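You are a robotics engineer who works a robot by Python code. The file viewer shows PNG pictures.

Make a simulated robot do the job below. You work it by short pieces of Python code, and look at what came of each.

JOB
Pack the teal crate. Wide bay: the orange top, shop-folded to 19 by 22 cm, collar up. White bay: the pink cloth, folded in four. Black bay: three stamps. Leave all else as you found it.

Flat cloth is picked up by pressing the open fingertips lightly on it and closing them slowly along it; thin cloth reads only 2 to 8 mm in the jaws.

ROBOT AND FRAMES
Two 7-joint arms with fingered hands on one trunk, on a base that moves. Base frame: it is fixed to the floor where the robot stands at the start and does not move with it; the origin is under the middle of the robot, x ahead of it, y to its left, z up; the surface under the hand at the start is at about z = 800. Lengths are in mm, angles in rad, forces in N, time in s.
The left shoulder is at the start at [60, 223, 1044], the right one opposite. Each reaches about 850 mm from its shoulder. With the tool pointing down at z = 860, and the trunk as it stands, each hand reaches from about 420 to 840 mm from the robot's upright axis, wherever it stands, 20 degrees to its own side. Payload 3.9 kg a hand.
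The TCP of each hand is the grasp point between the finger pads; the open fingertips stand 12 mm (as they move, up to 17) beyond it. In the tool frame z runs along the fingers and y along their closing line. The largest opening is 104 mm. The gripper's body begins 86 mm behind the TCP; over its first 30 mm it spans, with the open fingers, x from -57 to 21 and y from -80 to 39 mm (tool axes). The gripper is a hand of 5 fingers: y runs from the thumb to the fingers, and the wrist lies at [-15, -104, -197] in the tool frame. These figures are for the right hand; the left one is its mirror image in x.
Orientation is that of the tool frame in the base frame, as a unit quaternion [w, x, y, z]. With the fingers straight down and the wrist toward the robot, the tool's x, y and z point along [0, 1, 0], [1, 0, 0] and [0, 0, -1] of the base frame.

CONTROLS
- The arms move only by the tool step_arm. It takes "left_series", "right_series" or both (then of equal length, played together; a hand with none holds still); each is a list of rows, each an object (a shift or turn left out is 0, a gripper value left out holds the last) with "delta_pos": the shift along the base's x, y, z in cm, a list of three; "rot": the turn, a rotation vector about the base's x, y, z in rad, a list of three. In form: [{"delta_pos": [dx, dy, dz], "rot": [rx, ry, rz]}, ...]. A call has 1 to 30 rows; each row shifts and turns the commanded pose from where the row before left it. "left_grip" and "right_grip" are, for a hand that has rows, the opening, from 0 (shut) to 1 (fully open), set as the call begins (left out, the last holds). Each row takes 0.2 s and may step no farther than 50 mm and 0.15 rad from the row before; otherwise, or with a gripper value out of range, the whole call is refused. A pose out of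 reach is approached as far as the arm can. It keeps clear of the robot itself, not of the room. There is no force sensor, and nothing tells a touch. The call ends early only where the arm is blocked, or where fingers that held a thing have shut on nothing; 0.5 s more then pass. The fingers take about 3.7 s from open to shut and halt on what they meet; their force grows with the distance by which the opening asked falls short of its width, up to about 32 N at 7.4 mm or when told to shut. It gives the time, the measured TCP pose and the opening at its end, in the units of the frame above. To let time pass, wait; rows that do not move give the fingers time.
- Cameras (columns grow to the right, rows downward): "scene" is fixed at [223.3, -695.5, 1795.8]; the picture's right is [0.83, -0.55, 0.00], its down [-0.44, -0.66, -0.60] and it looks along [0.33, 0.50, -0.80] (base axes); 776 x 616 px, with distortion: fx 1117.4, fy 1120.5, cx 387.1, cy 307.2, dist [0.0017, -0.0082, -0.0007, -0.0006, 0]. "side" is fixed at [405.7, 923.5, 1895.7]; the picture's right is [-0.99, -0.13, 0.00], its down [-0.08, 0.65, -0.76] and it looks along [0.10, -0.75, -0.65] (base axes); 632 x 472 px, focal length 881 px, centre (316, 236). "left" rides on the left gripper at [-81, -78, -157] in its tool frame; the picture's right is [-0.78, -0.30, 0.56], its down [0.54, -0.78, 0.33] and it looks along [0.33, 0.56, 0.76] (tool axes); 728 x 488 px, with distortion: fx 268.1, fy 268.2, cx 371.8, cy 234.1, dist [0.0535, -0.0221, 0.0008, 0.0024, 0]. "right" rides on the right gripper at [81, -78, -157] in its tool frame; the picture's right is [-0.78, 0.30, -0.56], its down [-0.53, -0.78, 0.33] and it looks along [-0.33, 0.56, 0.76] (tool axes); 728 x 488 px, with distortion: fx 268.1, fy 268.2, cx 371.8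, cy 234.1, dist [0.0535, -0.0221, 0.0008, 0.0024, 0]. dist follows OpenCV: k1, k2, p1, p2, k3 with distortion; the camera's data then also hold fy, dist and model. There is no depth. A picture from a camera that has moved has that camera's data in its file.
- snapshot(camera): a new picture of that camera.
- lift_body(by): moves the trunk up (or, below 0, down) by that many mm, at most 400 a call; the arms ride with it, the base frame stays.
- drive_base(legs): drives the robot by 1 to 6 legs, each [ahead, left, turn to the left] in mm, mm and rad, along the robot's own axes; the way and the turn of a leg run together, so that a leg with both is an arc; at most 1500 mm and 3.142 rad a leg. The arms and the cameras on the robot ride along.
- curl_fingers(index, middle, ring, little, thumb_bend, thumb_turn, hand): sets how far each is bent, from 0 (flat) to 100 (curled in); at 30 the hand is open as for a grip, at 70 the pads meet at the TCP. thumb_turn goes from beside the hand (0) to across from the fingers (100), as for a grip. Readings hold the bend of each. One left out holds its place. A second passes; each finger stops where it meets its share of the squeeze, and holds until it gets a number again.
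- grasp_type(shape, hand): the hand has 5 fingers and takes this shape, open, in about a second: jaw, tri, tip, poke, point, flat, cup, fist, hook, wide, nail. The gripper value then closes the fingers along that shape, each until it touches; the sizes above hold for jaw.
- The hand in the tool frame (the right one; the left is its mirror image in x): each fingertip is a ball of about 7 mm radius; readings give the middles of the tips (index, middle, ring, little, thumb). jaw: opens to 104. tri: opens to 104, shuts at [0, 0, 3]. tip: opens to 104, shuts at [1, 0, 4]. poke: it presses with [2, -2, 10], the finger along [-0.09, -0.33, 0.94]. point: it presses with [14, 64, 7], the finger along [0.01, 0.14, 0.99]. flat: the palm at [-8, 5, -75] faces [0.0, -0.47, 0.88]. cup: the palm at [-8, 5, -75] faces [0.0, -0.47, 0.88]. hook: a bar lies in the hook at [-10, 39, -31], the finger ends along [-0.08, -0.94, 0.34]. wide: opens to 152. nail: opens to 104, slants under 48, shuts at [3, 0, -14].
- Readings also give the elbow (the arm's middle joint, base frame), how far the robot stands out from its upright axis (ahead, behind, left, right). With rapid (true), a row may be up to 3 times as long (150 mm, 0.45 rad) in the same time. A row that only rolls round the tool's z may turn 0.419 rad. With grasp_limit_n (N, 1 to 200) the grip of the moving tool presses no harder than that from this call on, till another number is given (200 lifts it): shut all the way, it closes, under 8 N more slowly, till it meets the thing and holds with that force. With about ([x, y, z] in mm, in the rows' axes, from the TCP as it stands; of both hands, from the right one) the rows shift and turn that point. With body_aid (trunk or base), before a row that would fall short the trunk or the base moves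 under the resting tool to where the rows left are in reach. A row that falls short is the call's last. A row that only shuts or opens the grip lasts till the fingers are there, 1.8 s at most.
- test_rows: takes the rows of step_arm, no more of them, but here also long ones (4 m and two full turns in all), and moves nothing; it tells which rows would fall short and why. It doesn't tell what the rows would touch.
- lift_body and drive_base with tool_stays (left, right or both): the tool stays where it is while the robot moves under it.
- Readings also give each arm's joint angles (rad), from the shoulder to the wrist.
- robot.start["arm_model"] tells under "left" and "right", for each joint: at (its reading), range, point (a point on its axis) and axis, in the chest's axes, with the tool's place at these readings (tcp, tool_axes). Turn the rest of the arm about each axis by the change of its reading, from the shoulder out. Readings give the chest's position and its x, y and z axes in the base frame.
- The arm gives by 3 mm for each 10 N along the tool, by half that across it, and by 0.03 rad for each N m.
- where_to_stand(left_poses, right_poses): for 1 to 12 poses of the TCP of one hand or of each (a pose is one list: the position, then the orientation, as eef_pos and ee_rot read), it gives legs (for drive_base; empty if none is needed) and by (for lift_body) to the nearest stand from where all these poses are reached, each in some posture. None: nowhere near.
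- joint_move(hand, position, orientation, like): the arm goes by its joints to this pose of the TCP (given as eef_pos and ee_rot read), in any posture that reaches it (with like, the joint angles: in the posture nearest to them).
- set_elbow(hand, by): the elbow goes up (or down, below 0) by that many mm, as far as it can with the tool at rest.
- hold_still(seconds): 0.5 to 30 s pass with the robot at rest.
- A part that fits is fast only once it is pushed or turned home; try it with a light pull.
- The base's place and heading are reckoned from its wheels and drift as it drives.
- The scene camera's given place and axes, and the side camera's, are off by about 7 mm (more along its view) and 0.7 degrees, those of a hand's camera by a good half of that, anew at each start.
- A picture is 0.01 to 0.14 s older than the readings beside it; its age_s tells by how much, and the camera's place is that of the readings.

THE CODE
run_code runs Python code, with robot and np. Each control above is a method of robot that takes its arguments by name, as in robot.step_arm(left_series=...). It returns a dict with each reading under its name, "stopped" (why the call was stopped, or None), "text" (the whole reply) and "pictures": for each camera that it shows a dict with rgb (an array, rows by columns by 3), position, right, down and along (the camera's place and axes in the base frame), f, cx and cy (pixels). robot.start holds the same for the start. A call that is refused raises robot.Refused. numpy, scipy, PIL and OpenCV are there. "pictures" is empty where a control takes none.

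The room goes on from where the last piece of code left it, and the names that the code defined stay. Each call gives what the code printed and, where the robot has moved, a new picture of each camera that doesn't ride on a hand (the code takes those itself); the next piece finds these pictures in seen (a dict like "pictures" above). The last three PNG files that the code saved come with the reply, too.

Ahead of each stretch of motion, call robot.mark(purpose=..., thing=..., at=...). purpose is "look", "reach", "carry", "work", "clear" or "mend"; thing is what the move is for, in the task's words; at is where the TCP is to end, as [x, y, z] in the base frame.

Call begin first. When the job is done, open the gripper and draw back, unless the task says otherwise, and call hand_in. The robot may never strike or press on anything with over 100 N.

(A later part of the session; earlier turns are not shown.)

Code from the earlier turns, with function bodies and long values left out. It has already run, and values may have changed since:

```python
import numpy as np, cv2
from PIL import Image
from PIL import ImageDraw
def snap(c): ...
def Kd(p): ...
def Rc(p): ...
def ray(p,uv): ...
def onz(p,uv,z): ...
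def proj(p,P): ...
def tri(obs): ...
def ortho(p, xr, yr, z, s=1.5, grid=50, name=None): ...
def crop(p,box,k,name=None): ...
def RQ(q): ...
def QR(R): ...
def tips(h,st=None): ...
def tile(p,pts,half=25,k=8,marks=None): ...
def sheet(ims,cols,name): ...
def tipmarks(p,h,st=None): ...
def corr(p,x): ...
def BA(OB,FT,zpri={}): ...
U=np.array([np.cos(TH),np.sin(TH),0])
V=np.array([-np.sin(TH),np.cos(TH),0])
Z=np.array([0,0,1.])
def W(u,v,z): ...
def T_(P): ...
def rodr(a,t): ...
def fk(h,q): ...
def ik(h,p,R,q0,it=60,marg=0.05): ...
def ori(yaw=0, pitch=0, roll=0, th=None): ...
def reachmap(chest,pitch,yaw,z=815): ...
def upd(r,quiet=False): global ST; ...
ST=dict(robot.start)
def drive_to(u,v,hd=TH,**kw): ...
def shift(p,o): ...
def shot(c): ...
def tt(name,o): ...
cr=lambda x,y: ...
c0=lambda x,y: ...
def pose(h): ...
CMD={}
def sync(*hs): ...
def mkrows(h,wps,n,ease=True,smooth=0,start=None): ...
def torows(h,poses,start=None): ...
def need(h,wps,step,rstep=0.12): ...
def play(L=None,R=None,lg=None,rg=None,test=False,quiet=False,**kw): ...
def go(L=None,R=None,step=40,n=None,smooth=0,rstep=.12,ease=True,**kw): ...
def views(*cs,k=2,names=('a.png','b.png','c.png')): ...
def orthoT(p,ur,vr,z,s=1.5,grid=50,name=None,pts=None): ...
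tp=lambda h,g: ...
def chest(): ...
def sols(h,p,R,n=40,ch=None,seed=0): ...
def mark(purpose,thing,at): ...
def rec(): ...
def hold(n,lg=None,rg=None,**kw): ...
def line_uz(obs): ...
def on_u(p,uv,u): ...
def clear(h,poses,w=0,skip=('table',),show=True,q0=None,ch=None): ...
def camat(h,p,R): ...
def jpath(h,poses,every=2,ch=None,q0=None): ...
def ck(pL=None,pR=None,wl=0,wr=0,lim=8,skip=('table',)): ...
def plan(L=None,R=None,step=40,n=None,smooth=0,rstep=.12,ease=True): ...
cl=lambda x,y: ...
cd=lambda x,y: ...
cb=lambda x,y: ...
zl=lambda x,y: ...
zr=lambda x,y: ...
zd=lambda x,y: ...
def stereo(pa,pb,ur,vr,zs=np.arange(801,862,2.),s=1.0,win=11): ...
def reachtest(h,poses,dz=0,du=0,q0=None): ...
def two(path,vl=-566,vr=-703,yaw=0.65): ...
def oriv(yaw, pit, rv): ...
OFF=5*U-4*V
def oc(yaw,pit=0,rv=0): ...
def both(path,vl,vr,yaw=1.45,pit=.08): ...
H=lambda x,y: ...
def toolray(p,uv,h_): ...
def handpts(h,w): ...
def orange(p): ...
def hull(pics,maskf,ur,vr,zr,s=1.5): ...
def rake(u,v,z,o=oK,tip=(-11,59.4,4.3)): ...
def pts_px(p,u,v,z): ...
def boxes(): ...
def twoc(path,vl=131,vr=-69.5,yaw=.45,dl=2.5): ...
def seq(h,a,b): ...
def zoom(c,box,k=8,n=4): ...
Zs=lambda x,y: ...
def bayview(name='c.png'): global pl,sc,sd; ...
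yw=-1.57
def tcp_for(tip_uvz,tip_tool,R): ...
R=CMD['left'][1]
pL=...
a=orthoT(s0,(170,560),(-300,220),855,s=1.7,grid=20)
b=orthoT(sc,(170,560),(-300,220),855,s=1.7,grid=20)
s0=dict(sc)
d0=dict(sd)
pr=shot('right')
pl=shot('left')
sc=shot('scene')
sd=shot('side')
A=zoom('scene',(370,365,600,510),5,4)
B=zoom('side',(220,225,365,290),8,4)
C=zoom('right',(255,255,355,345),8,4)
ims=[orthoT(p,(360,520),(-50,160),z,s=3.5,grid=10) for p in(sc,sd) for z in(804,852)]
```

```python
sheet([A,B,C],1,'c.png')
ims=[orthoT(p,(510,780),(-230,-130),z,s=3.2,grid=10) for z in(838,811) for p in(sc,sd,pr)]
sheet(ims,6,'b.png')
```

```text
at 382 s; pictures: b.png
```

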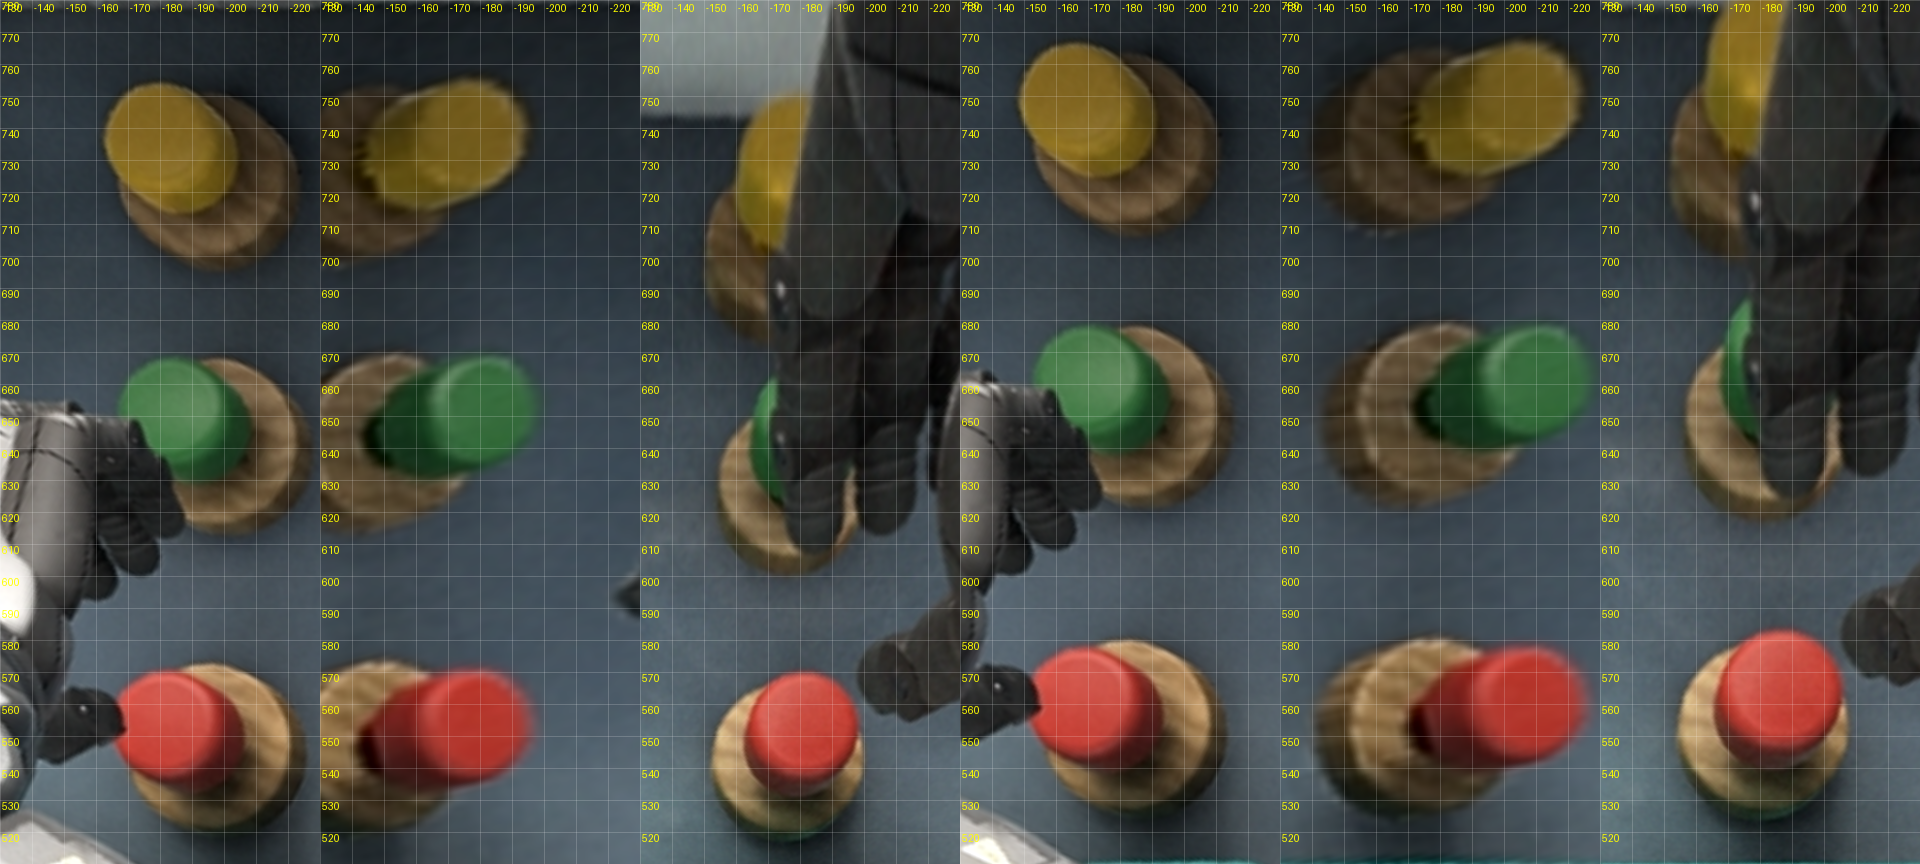

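```python
EXTRA={}
def boxes():
    B={'shelf':([516,-1081,1145],[800,-589,2000]),'sill':([741,-536,945],[900,613,982]),'wall':([789,-2000,0],[1200,1000,3000]),
       'cN':([210,-257,790],[216,143,856]),'cF':([495,-257,790],[502,143,856]),'cR':([210,-257,790],[502,-251,856]),'cL':([210,136,790],[502,143,856]),
       'dv':([213,-24,790],[498,-18,850]),'dv2':([374,-21,790],[380,138,850]),'table':([205,-959,760],[795,194,800]),'green':([440,230,790],[740,480,870])}
    B.update(EXTRA)
    return {k:(np.array(a,float),np.array(b,float)) for k,(a,b) in B.items()}
def hclear(h,p,R,w,stamps=()):
    HP=handpts(h,w);X=p+R.apply(HP[:,:3]);X=np.stack([X@U,X@V,X[:,2]],-1);best=(999,'')
    for k,(a,b) in boxes().items():
        if k=='table':continue
        d=np.linalg.norm(np.maximum(0,np.maximum(a-X,X-b)),axis=1)-HP[:,3]
        if d.min()<best[0]:best=(round(float(d.min()),1),k+str(d.argmin()))
    for s in stamps:
        rr=np.maximum(0,np.hypot(X[:,0]-s[0],X[:,1]-s[1])-18);d=np.hypot(rr,np.maximum(0,X[:,2]-s[2]))-HP[:,3]
        if d.min()<best[0]:best=(round(float(d.min()),1),'st'+str(d.argmin()))
    return best
KT=np.array([-2.5,0,3.5])   # knob's grasp point in the right tool frame
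def gpose(u,v,zk,yaw,pit): R=ori(yaw,pit);return W(u,v,zk)-R.apply(KT),R
for lay in([(459,100),(459,17),(413,58.5)],[(413,100),(413,17),(459,58.5)]):
    for i,q in enumerate(lay):
        oth=[(a,b,842) for j,(a,b) in enumerate(lay) if j!=i]
        for pit in(0,.2,.4):
            res=[(hclear('right',*gpose(*q,835,y,pit),47,oth),hclear('right',*gpose(*q,835,y,pit),47)[0],round(y,1)) for y in np.arange(-.6,1.9,.1)]
            print(q,pit,'with others',max(res),'alone',max((b,c) for a,b,c in res))
c,Rch=chest()
for nm,q in(('red',(553.5,-180.5)),('green',(653,-183)),('yellow',(737,-179))):
    for pit in(0,.2,.4):
        print(nm,pit,[(y,hclear('right',*gpose(*q,831,y,pit),56)[0],reachtest('right',[gpose(*q,831,y,pit)])[0][:2]) for y in(0,.5,1.0,1.4)])
```

```text
(459, 100) 0 with others ((-5.5, 'cL11'), -5.5, np.float64(1.4)) alone (-5.5, np.float64(1.4))
(459, 100) 0.2 with others ((-0.4, 'cF12'), -0.4, np.float64(-0.6)) alone (-0.4, np.float64(-0.6))
(459, 100) 0.4 with others ((0.7, 'cF13'), 0.7, np.float64(-0.0)) alone (0.7, np.float64(-0.0))
(459, 17) 0 with others ((-5.5, 'cF7'), -5.5, np.float64(-0.1)) alone (-5.5, np.float64(-0.1))
(459, 17) 0.2 with others ((-1.0, 'cF13'), -1.0, np.float64(-0.0)) alone (-1.0, np.float64(-0.0))
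(459, 17) 0.4 with others ((0.7, 'cF13'), 0.7, np.float64(-0.0)) alone (0.7, np.float64(-0.0))
(413, 58.5) 0 with others ((2.8, 'dv216'), 2.8, np.float64(1.0)) alone (14.8, np.float64(1.4))
(413, 58.5) 0.2 with others ((4.1, 'st14'), 5.3, np.float64(1.1)) alone (14.9, np.float64(1.5))
(413, 58.5) 0.4 with others ((6.6, 'st14'), 11.4, np.float64(1.8)) alone (16.0, np.float64(1.5))
(413, 100) 0 with others ((-3.2, 'dv216'), -3.2, np.float64(-0.6)) alone (-3.2, np.float64(-0.6))
(413, 100) 0.2 with others ((-0.2, 'dv216'), -0.2, np.float64(0.9)) alone (-0.2, np.float64(0.9))
(413, 100) 0.4 with others ((0.6, 'cL12'), 0.6, np.float64(1.5)) alone (0.6, np.float64(1.5))
(413, 17) 0 with others ((0.2, 'dv216'), 0.2, np.float64(0.9)) alone (0.2, np.float64(0.9))
(413, 17) 0.2 with others ((-0.2, 'dv16'), -0.2, np.float64(0.9)) alone (-0.2, np.float64(0.9))
(413, 17) 0.4 with others ((-2.5, 'dv17'), -2.5, np.float64(1.0)) alone (-2.5, np.float64(1.0))
(459, 58.5) 0 with others ((-3.5, 'cF15'), -3.5, np.float64(1.8)) alone (-3.5, np.float64(1.8))
(459, 58.5) 0.2 with others ((-0.4, 'cF12'), -0.4, np.float64(-0.6)) alone (-0.4, np.float64(-0.6))
(459, 58.5) 0.4 with others ((0.7, 'cF13'), 0.7, np.float64(-0.0)) alone (1.2, np.float64(-0.6))
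red 0 [(0, 3.5, (0, 0.72)), (0.5, 7.0, (0, 0.99)), (1.0, 18.9, (0, 0.97)), (1.4, 32.3, (0, 0.83))]
red 0.2 [(0, -3.0, (0, 0.78)), (0.5, -0.3, (0, 0.88)), (1.0, 13.3, (0, 1.07)), (1.4, 30.5, (0, 0.91))]
red 0.4 [(0, -11.0, (0, 0.73)), (0.5, -8.2, (0, 0.8)), (1.0, 9.2, (0, 0.97)), (1.4, 28.8, (0, 0.7))]
green 0 [(0, 50.1, (0, 0.69)), (0.5, 32.1, (0, 0.73)), (1.0, 25.9, (0, 0.41)), (1.4, 28.9, (31, 0.52))]
green 0.2 [(0, 69.0, (0, 0.78)), (0.5, 47.9, (0, 0.86)), (1.0, 34.7, (0, 0.64)), (1.4, 31.9, (28, 0.45))]
green 0.4 [(0, 54.5, (0, 0.83)), (0.5, 59.8, (0, 0.94)), (1.0, 45.5, (0, 0.72)), (1.4, 35.3, (25, 0.27))]
yellow 0 [(0, -5.2, (19, 0.2)), (0.5, -14.0, (45, 0.61)), (1.0, -14.0, (75, 0.67)), (1.4, -30.1, (79, 0.11))]
yellow 0.2 [(0, 2.3, (0, 0.42)), (0.5, -9.0, (6, 0.14)), (1.0, -14.0, (42, 0.15)), (1.4, -28.6, (80, 0.27))]
yellow 0.4 [(0, 8.8, (0, 0.58)), (0.5, -3.8, (0, 0.5)), (1.0, -14.0, (43, 0.44)), (1.4, -36.8, (86, 0.44))]
at 382 s; pictures: none, as the robot has not moved
```

```python
mark('reach','red stamp',W(553.5,-180.5,835))
r=robot.grasp_type(shape='tri',hand='right');upd(r)
print(ST['right_fingertips']);print({k:v for k,v in ST.items() if 'bend' in k or 'finger' in k})
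pl,pr=views('left','right')
zoom('side',(290,150,400,250),9,2).save('c.png')
```

```text
t 382.5 stopped None
  left uvz [350.3 260.5 959.1] w 77.7 q [ 0.99  1.57 -0.87  2.01  2.02 -1.   -0.67] elb [  14.8  483.8 1131. ]
  right uvz [ 560.3 -184.5  900.1] w 96.6 q [ 1.33  0.58 -1.21  1.56  0.93 -1.21  0.65] elb [ 263.8 -455.3 1051. ]
[[8.7, 57.8, 2.8], [-9.2, 58.1, 3.4], [-24.7, -8.1, -50.9], [-35.9, -9.1, -55.9], [0.2, -58.3, 2.4]]
{'left_bend': [39.0, 39.0, 39.0, 40.0, 41.0, 99.0], 'left_fingertips': [[-6.2, 46.4, 3.6], [10.6, 47.0, 4.5], [26.4, 47.6, -0.7], [43.7, 47.6, -13.8], [0.3, -48.1, 3.4]], 'right_bend': [31.0, 31.0, 93.0, 93.0, 33.0, 98.0], 'right_fingertips': [[8.7, 57.8, 2.8], [-9.2, 58.1, 3.4], [-24.7, -8.1, -50.9], [-35.9, -9.1, -55.9], [0.2, -58.3, 2.4]]}
at 382 s; pictures: scene, side, a.png, b.png, c.png
```

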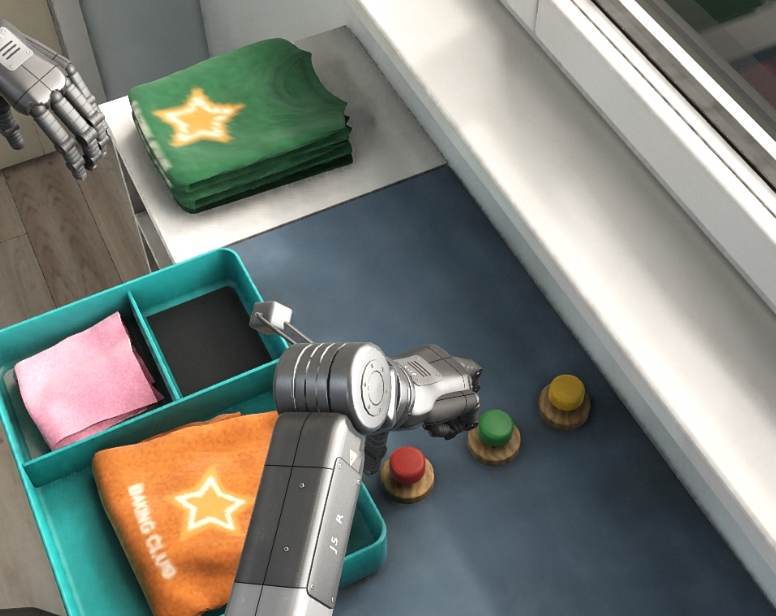

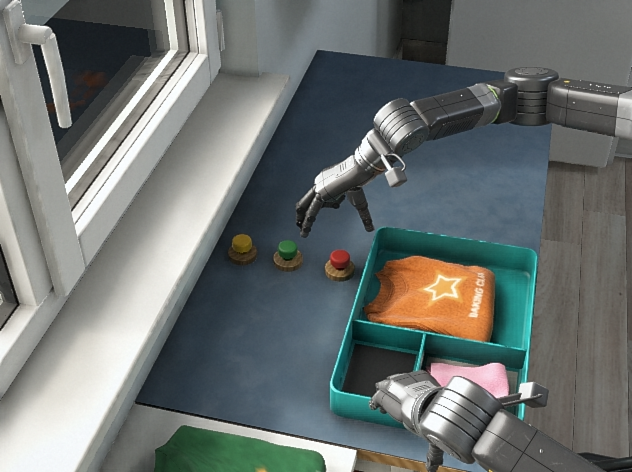

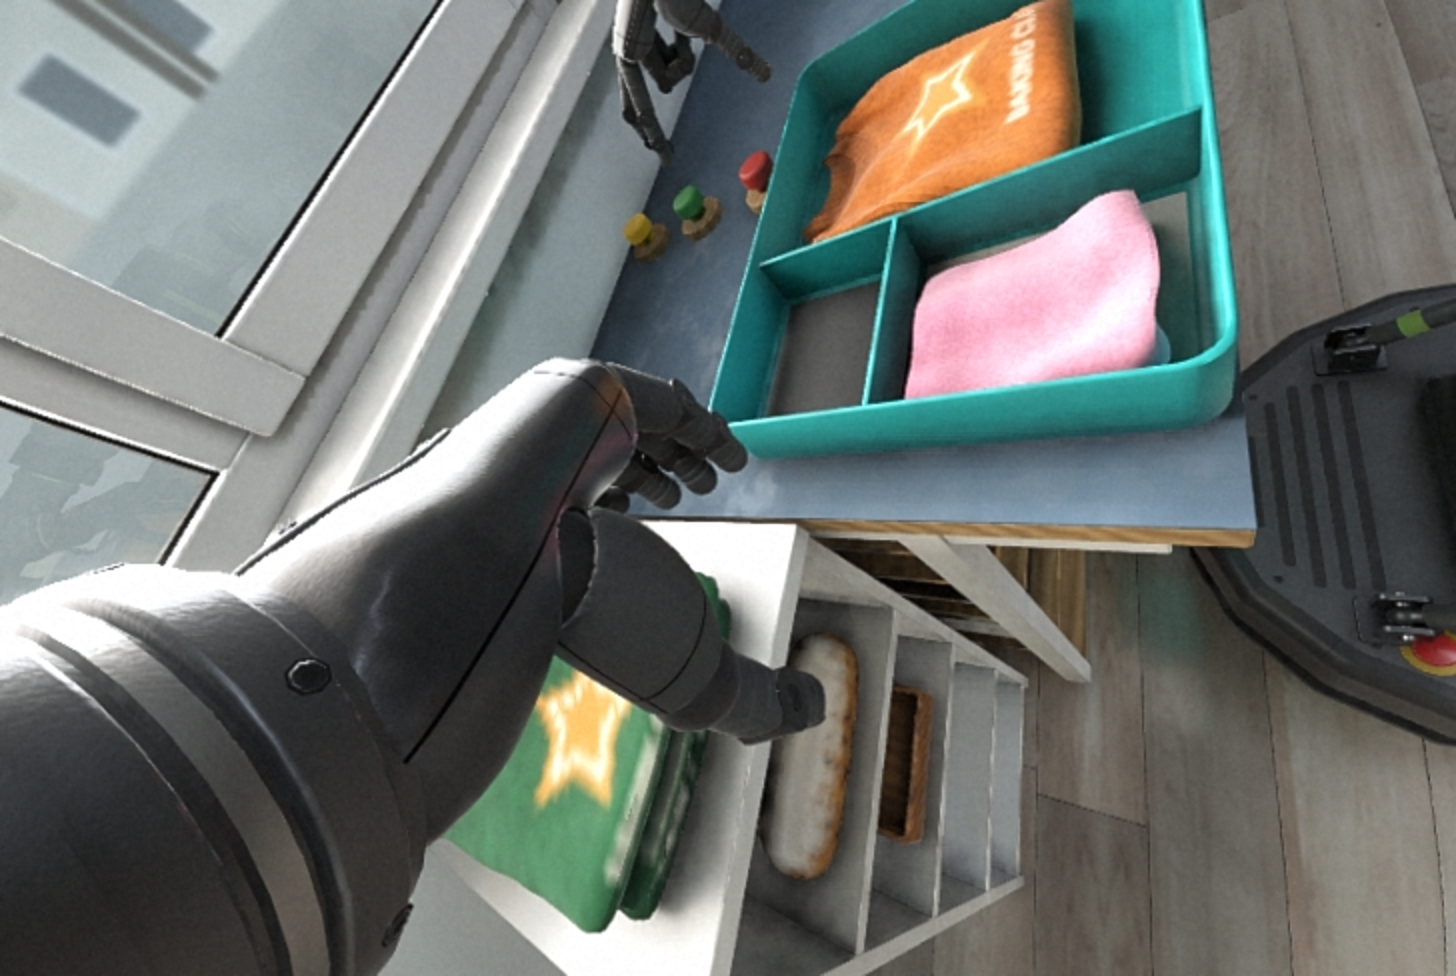

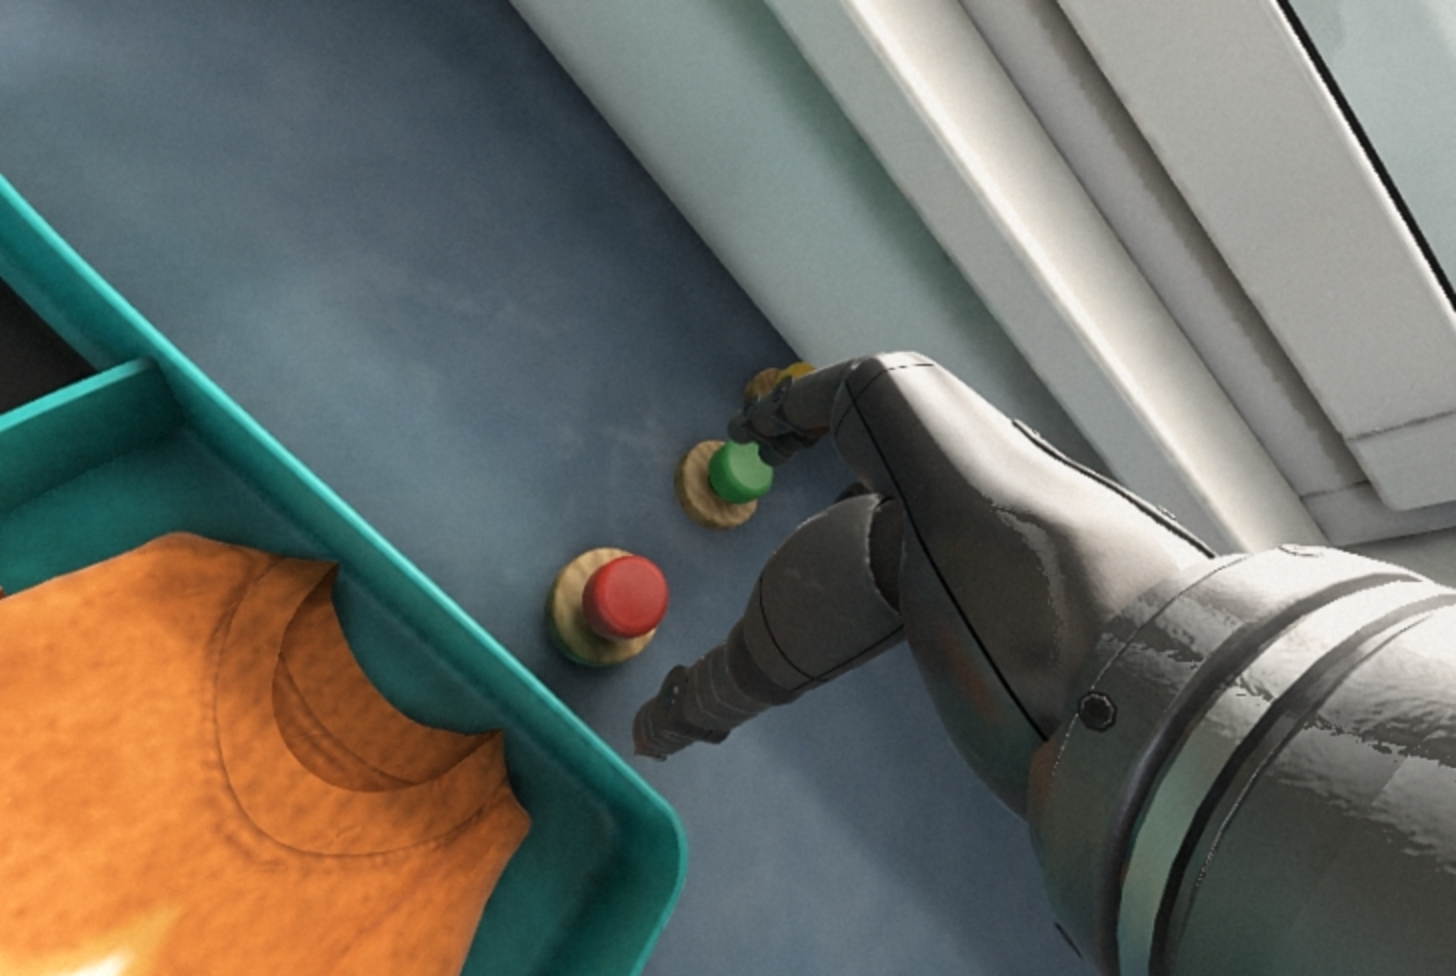

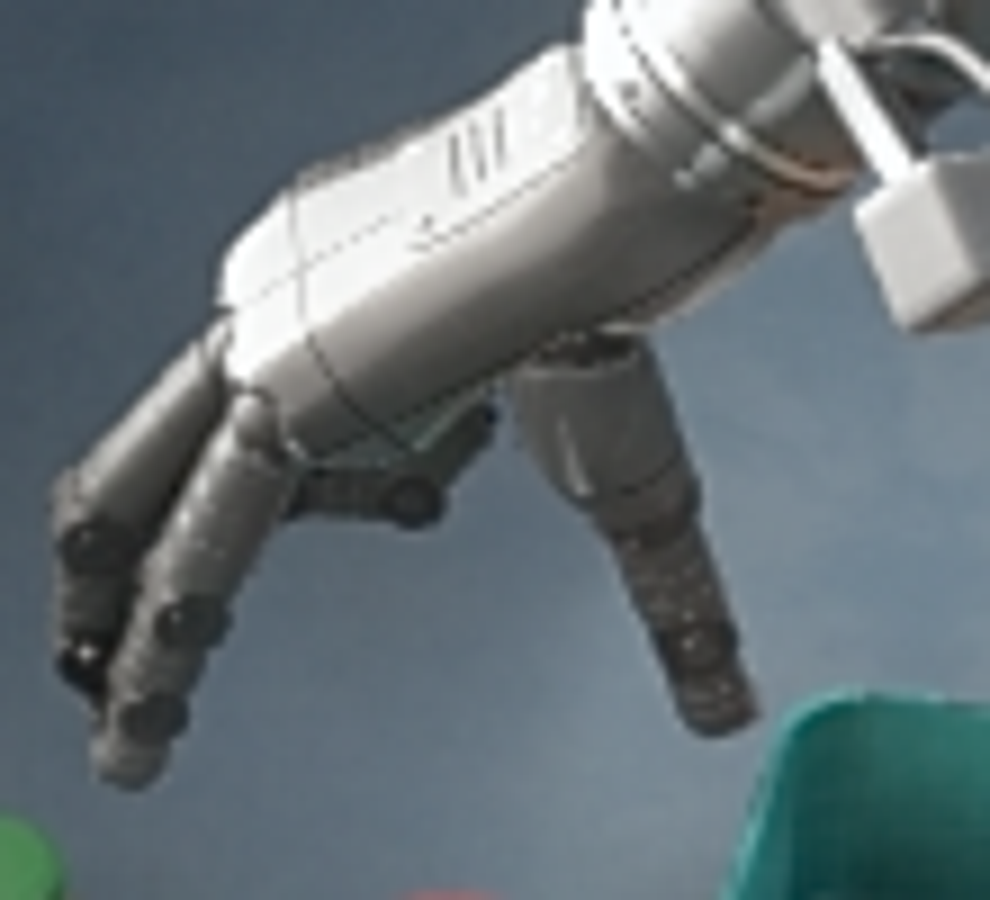

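```python
_hp0=handpts
def handpts(h,w):
    if h=='left':return _hp0(h,w)
    yt=w/2+7;P=[]
    for x,ex in((9,9),(-9,16)):
        P+=[(x,yt,3.5,7),(x,yt+ex*(1-w/160),-9,8),(x*1.4,36+w*.3,-36 if x<0 else -30,9)]
    for x in(-50,-17,16):P+=[(x,31,-90,9),(x,12,-116,11),(x,-10,-140,14)]
    for x in(-28,-45):P+=[(x,28,-42,9),(x,5,-34,8)]
    P+=[(0,-yt-1.5,2.5,7),(0,-yt-6,-12,9),(0,-(yt*.72+16),-38,11),(0,-42,-70,16),(-15,-60,-130,32),(-15,-104,-197,58),(81,-78,-157,30)]
    return np.array(P,float)
KT=np.array([0,0,3.2])
sync('right')
g,Rg=gpose(553.5,-180.7,830.5,.9,-.03)
mark('reach','red stamp',g)
_,pR=plan(None,[(g+38*Z,Rg),(g,Rg)],n=11,smooth=1)
print([hclear('right',p,R,max(54,97-5.6*i))[0] for i,(p,R) in enumerate(pR)])
if ck(None,pR,0,54,lim=5): r=play(None,pR,rg=.52)
print(ST['right_fingertips'])
pr,=views('right')
p,R=pose('right')
I=orthoT(pr,(500,610),(-235,-125),838,s=6,grid=10,pts=[T_(p+R.apply(t)) for t in np.array(ST['right_fingertips'])[[0,1,4]]]+[T_(p)],name='b.png')
```

```text
[32.7, 30.4, 28.1, 26.2, 25.0, 24.4, 24.5, 24.6, 23.1, 18.3, 17.9]
right clear {'sill': (118, 6, 6), 'cF': (18, 10, 20), 'cR': (39, 10, 20)} ikerr 0.4 jmarg 0.82
t 385.1 stopped None
  left uvz [350.4 260.5 959. ] w 77.7 q [ 0.99  1.57 -0.87  2.01  2.02 -1.   -0.67] elb [  14.8  483.8 1132. ]
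  right uvz [ 553.8 -181.2  833.6] w 52.8 q [ 1.25  0.56 -1.21  1.33  1.34 -1.02 -0.23] elb [ 259.9 -448.7 1027. ]
[[8.1, 34.5, 3.8], [-8.9, 33.8, 3.7], [-25.6, -6.9, -54.7], [-37.6, -8.2, -62.1], [0.7, -34.3, 2.8]]
at 385 s; pictures: scene, side, a.png, b.png
```

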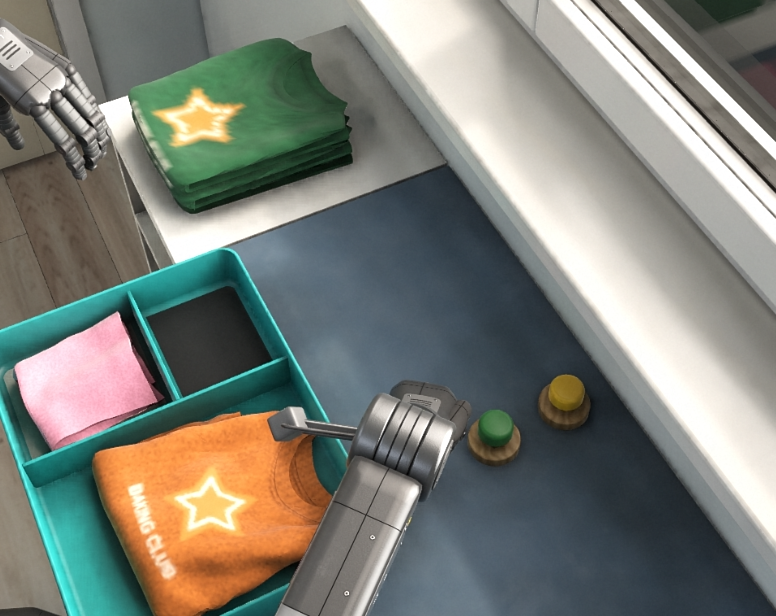

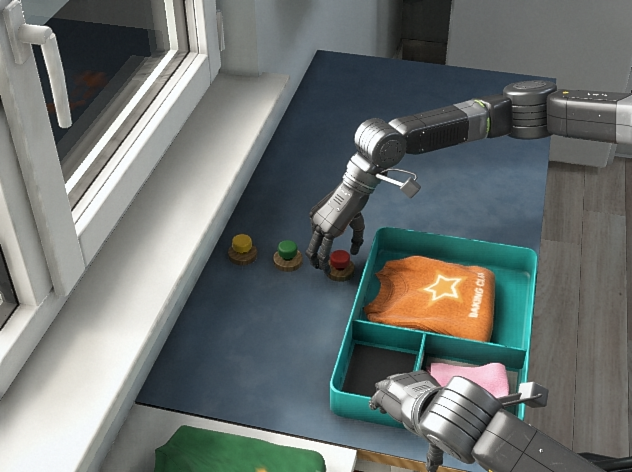

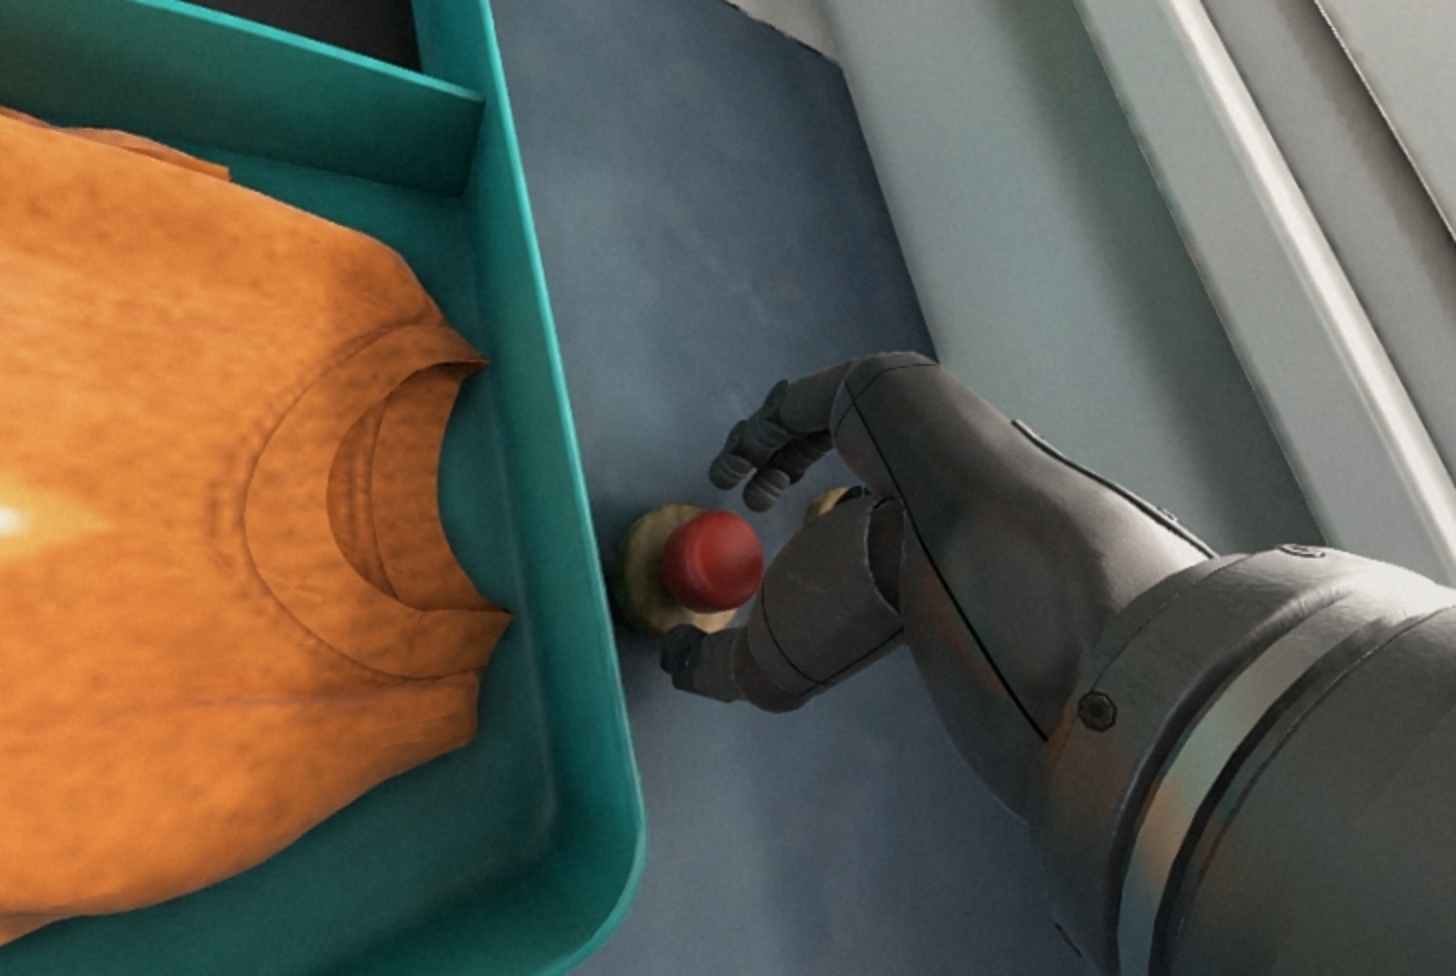

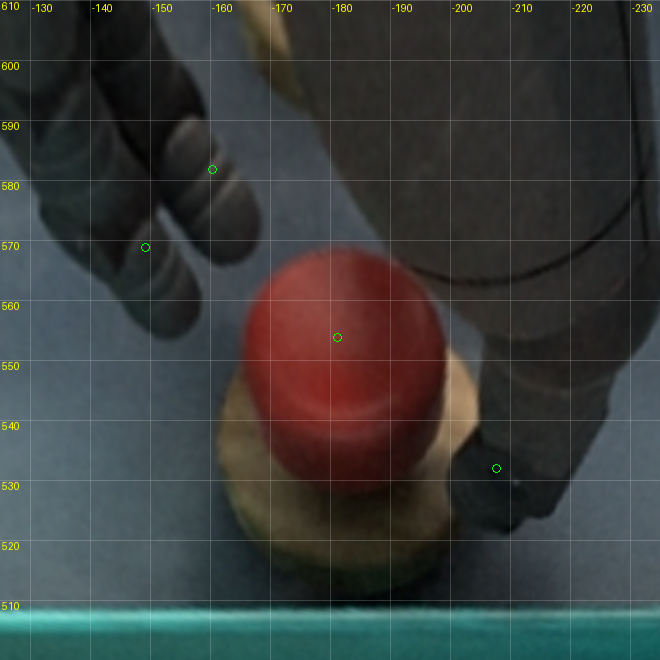

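```python
r=hold(1,rg=0,grasp_limit_n=10)
print(ST['right_fingertips'])
wr=[v for k,v in ST.items() if k.startswith('right') and ('open' in k or 'width' in k)];print(wr)
gz=T_(pose('right')[0])[2]
if not r['stopped'] and 25<float(np.ravel(wr[0])[0])<42:
    gp,Rp=gpose(411.5,21,834.5,.9,-.03)
    mark('carry','red stamp',gp)
    _,pR=plan(None,[(g+75*Z+W(0,5,0),Rg),(W(520,-130,922),Rg),(W(425,5,922),Rg),(gp+62*Z,Rp)],step=34,smooth=1)
    if ck(None,pR,0,35): r=play(None,pR)
print(ST['right_fingertips'])
pl,pr=views('left','right')
```

```text
t 387.2 stopped None
  left uvz [350.3 260.5 959.1] w 77.7 q [ 0.99  1.57 -0.87  2.01  2.02 -1.   -0.67] elb [  14.8  483.8 1132. ]
  right uvz [ 553.5 -180.6  834.5] w 26.2 q [ 1.25  0.56 -1.21  1.34  1.34 -1.02 -0.23] elb [ 258.9 -448.8 1027. ]
[[8.1, 19.3, 3.8], [-8.7, 20.2, 3.7], [-24.6, -6.9, -60.9], [-35.9, -7.7, -66.3], [0.0, -22.7, 2.3]]
[26.2]
right clear {'sill': (118, 0, 6), 'cF': (26, 0, 20), 'cR': (50, 0, 20), 'cL': (91, 10, 1), 'dv': (44, 10, 19), 'dv2': (43, 10, 19)} ikerr 0.4 jmarg 0.67
t 389.9 stopped None
  left uvz [350.5 260.7 959. ] w 77.7 q [ 0.99  1.56 -0.87  2.01  2.02 -1.   -0.67] elb [  14.8  483.8 1131. ]
  right uvz [411.3  21.7 900.1] w 25.9 q [ 1.35  0.26 -1.32  1.76  1.   -1.25  0.55] elb [ 299.7 -357.9 1042. ]
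[[8.1, 19.3, 3.8], [-7.8, 19.0, 3.2], [-25.2, -3.1, -65.9], [-36.9, -5.1, -71.3], [1.6, -22.1, 2.9]]
at 390 s; pictures: scene, side, a.png, b.png
```

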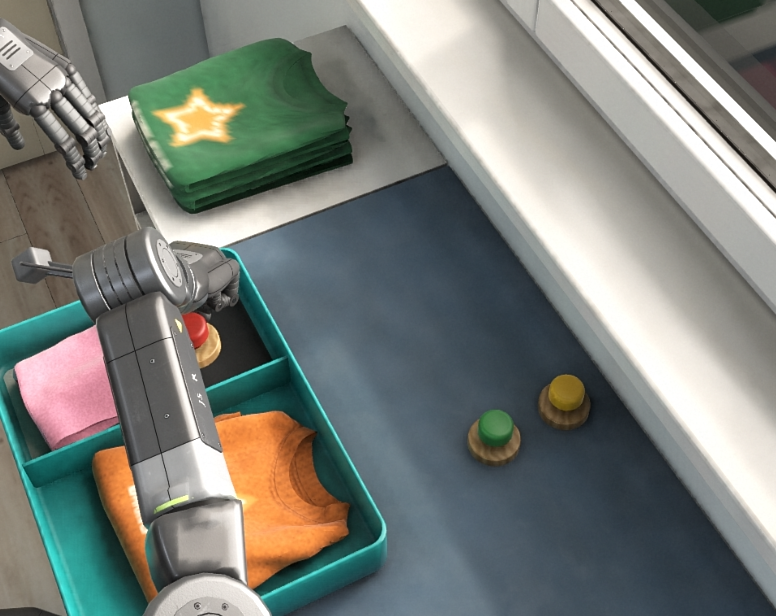

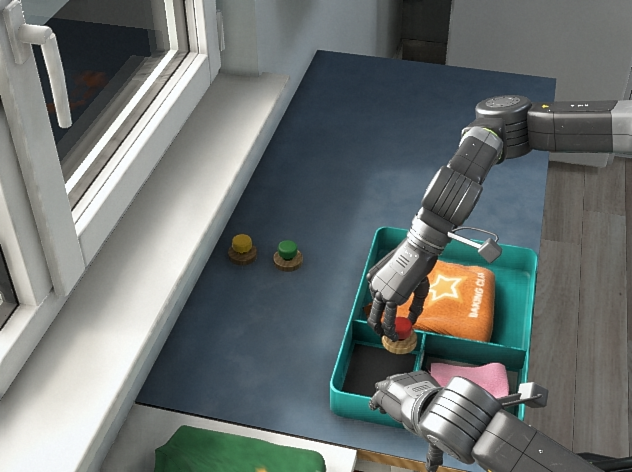

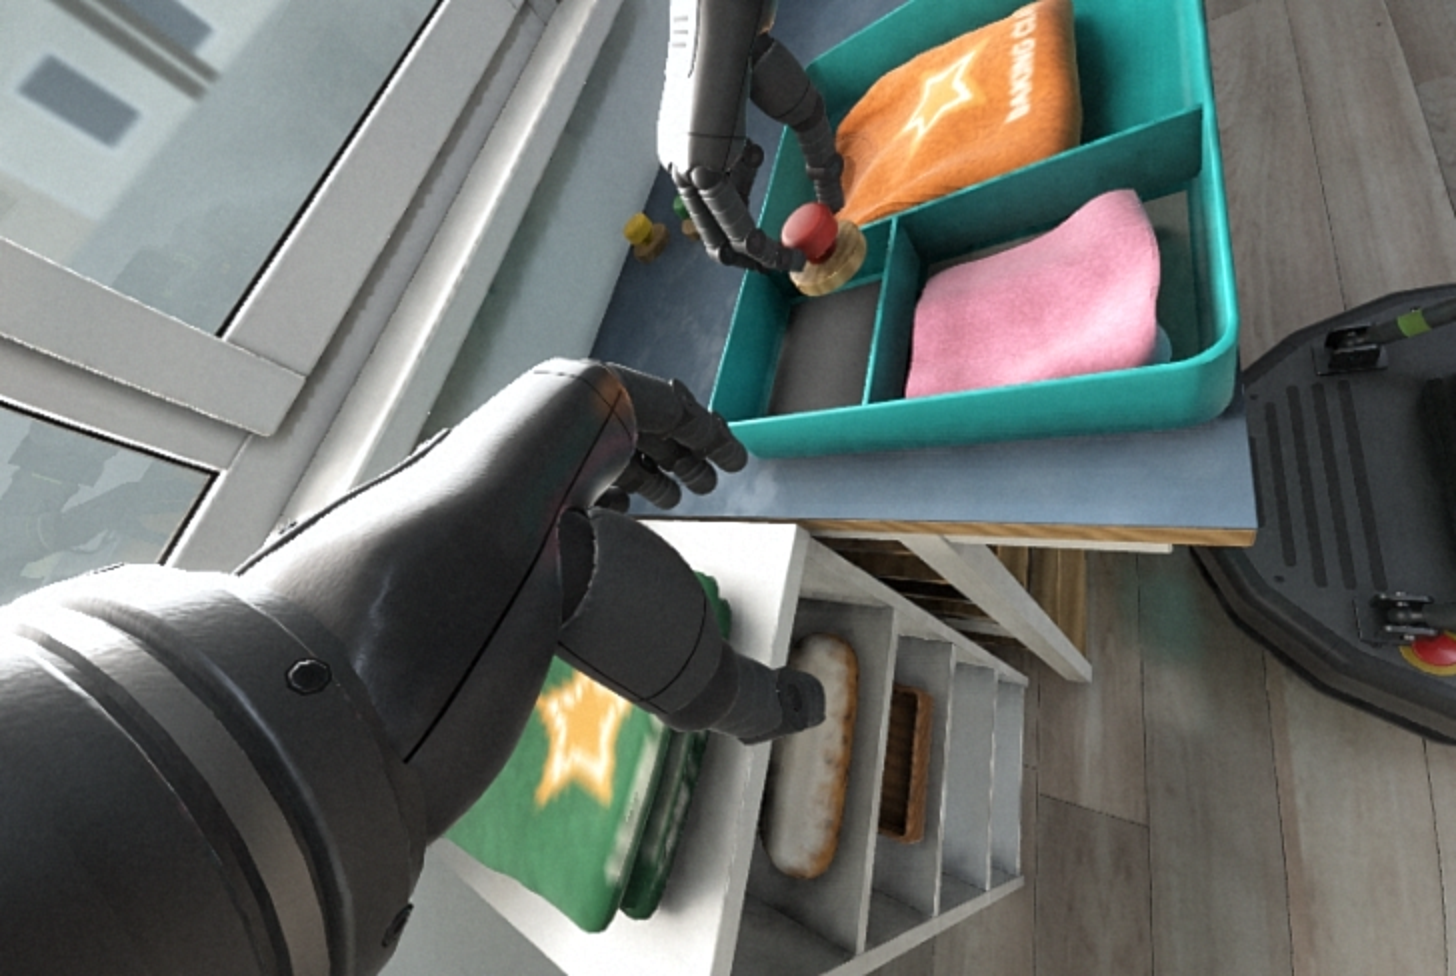

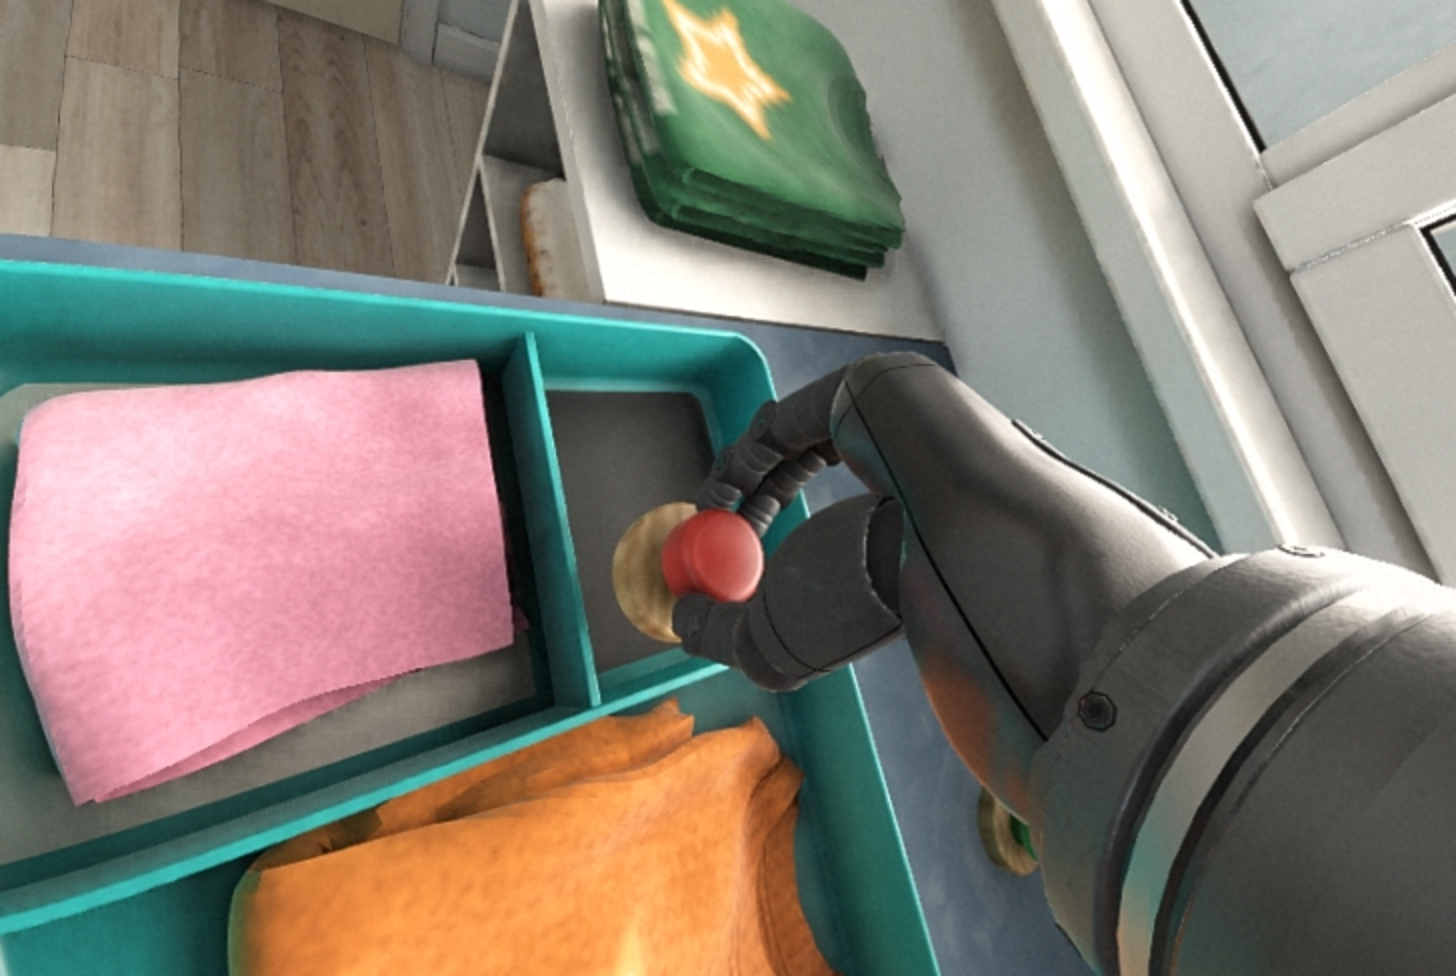

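```python
def toolplane(pic,h,x,yr=(-80,80),zr=(-130,50),s=5):
    p,R=pose(h);ys=yr[1]-(np.arange(int((yr[1]-yr[0])*s))+.5)/s;zs=zr[0]+(np.arange(int((zr[1]-zr[0])*s))+.5)/s
    Zz,Yy=np.meshgrid(zs,ys,indexing='ij');P=p+R.apply(np.stack([np.full(Zz.size,x),Yy.ravel(),Zz.ravel()],-1))
    uv=proj(pic,P).reshape(*Zz.shape,2).astype(np.float32)
    I=Image.fromarray(cv2.remap(pic['rgb'],uv[...,0],uv[...,1],cv2.INTER_CUBIC));I=Image.fromarray((255*(np.array(I)/255)**.65).astype(np.uint8));D=ImageDraw.Draw(I,'RGBA')
    for y in range(yr[0],yr[1]+1,10):c_=(yr[1]-y)*s;D.line([(c_,0),(c_,I.size[1])],fill=(255,255,255,50));D.text((c_+2,2),str(y),fill=(255,255,0,255))
    for z in range(zr[0],zr[1]+1,10):r_=(z-zr[0])*s;D.line([(0,r_),(I.size[0],r_)],fill=(255,255,255,50));D.text((2,r_),str(z),fill=(255,255,0,255))
    return I
sheet([toolplane(pl,'right',-9),toolplane(pl,'right',0)],2,'a.png')
sheet([orthoT(pr,(360,520),(-50,160),z,s=3.5,grid=10) for z in(804,850)],2,'b.png')
```

```text
at 390 s; pictures: a.png, b.png
```

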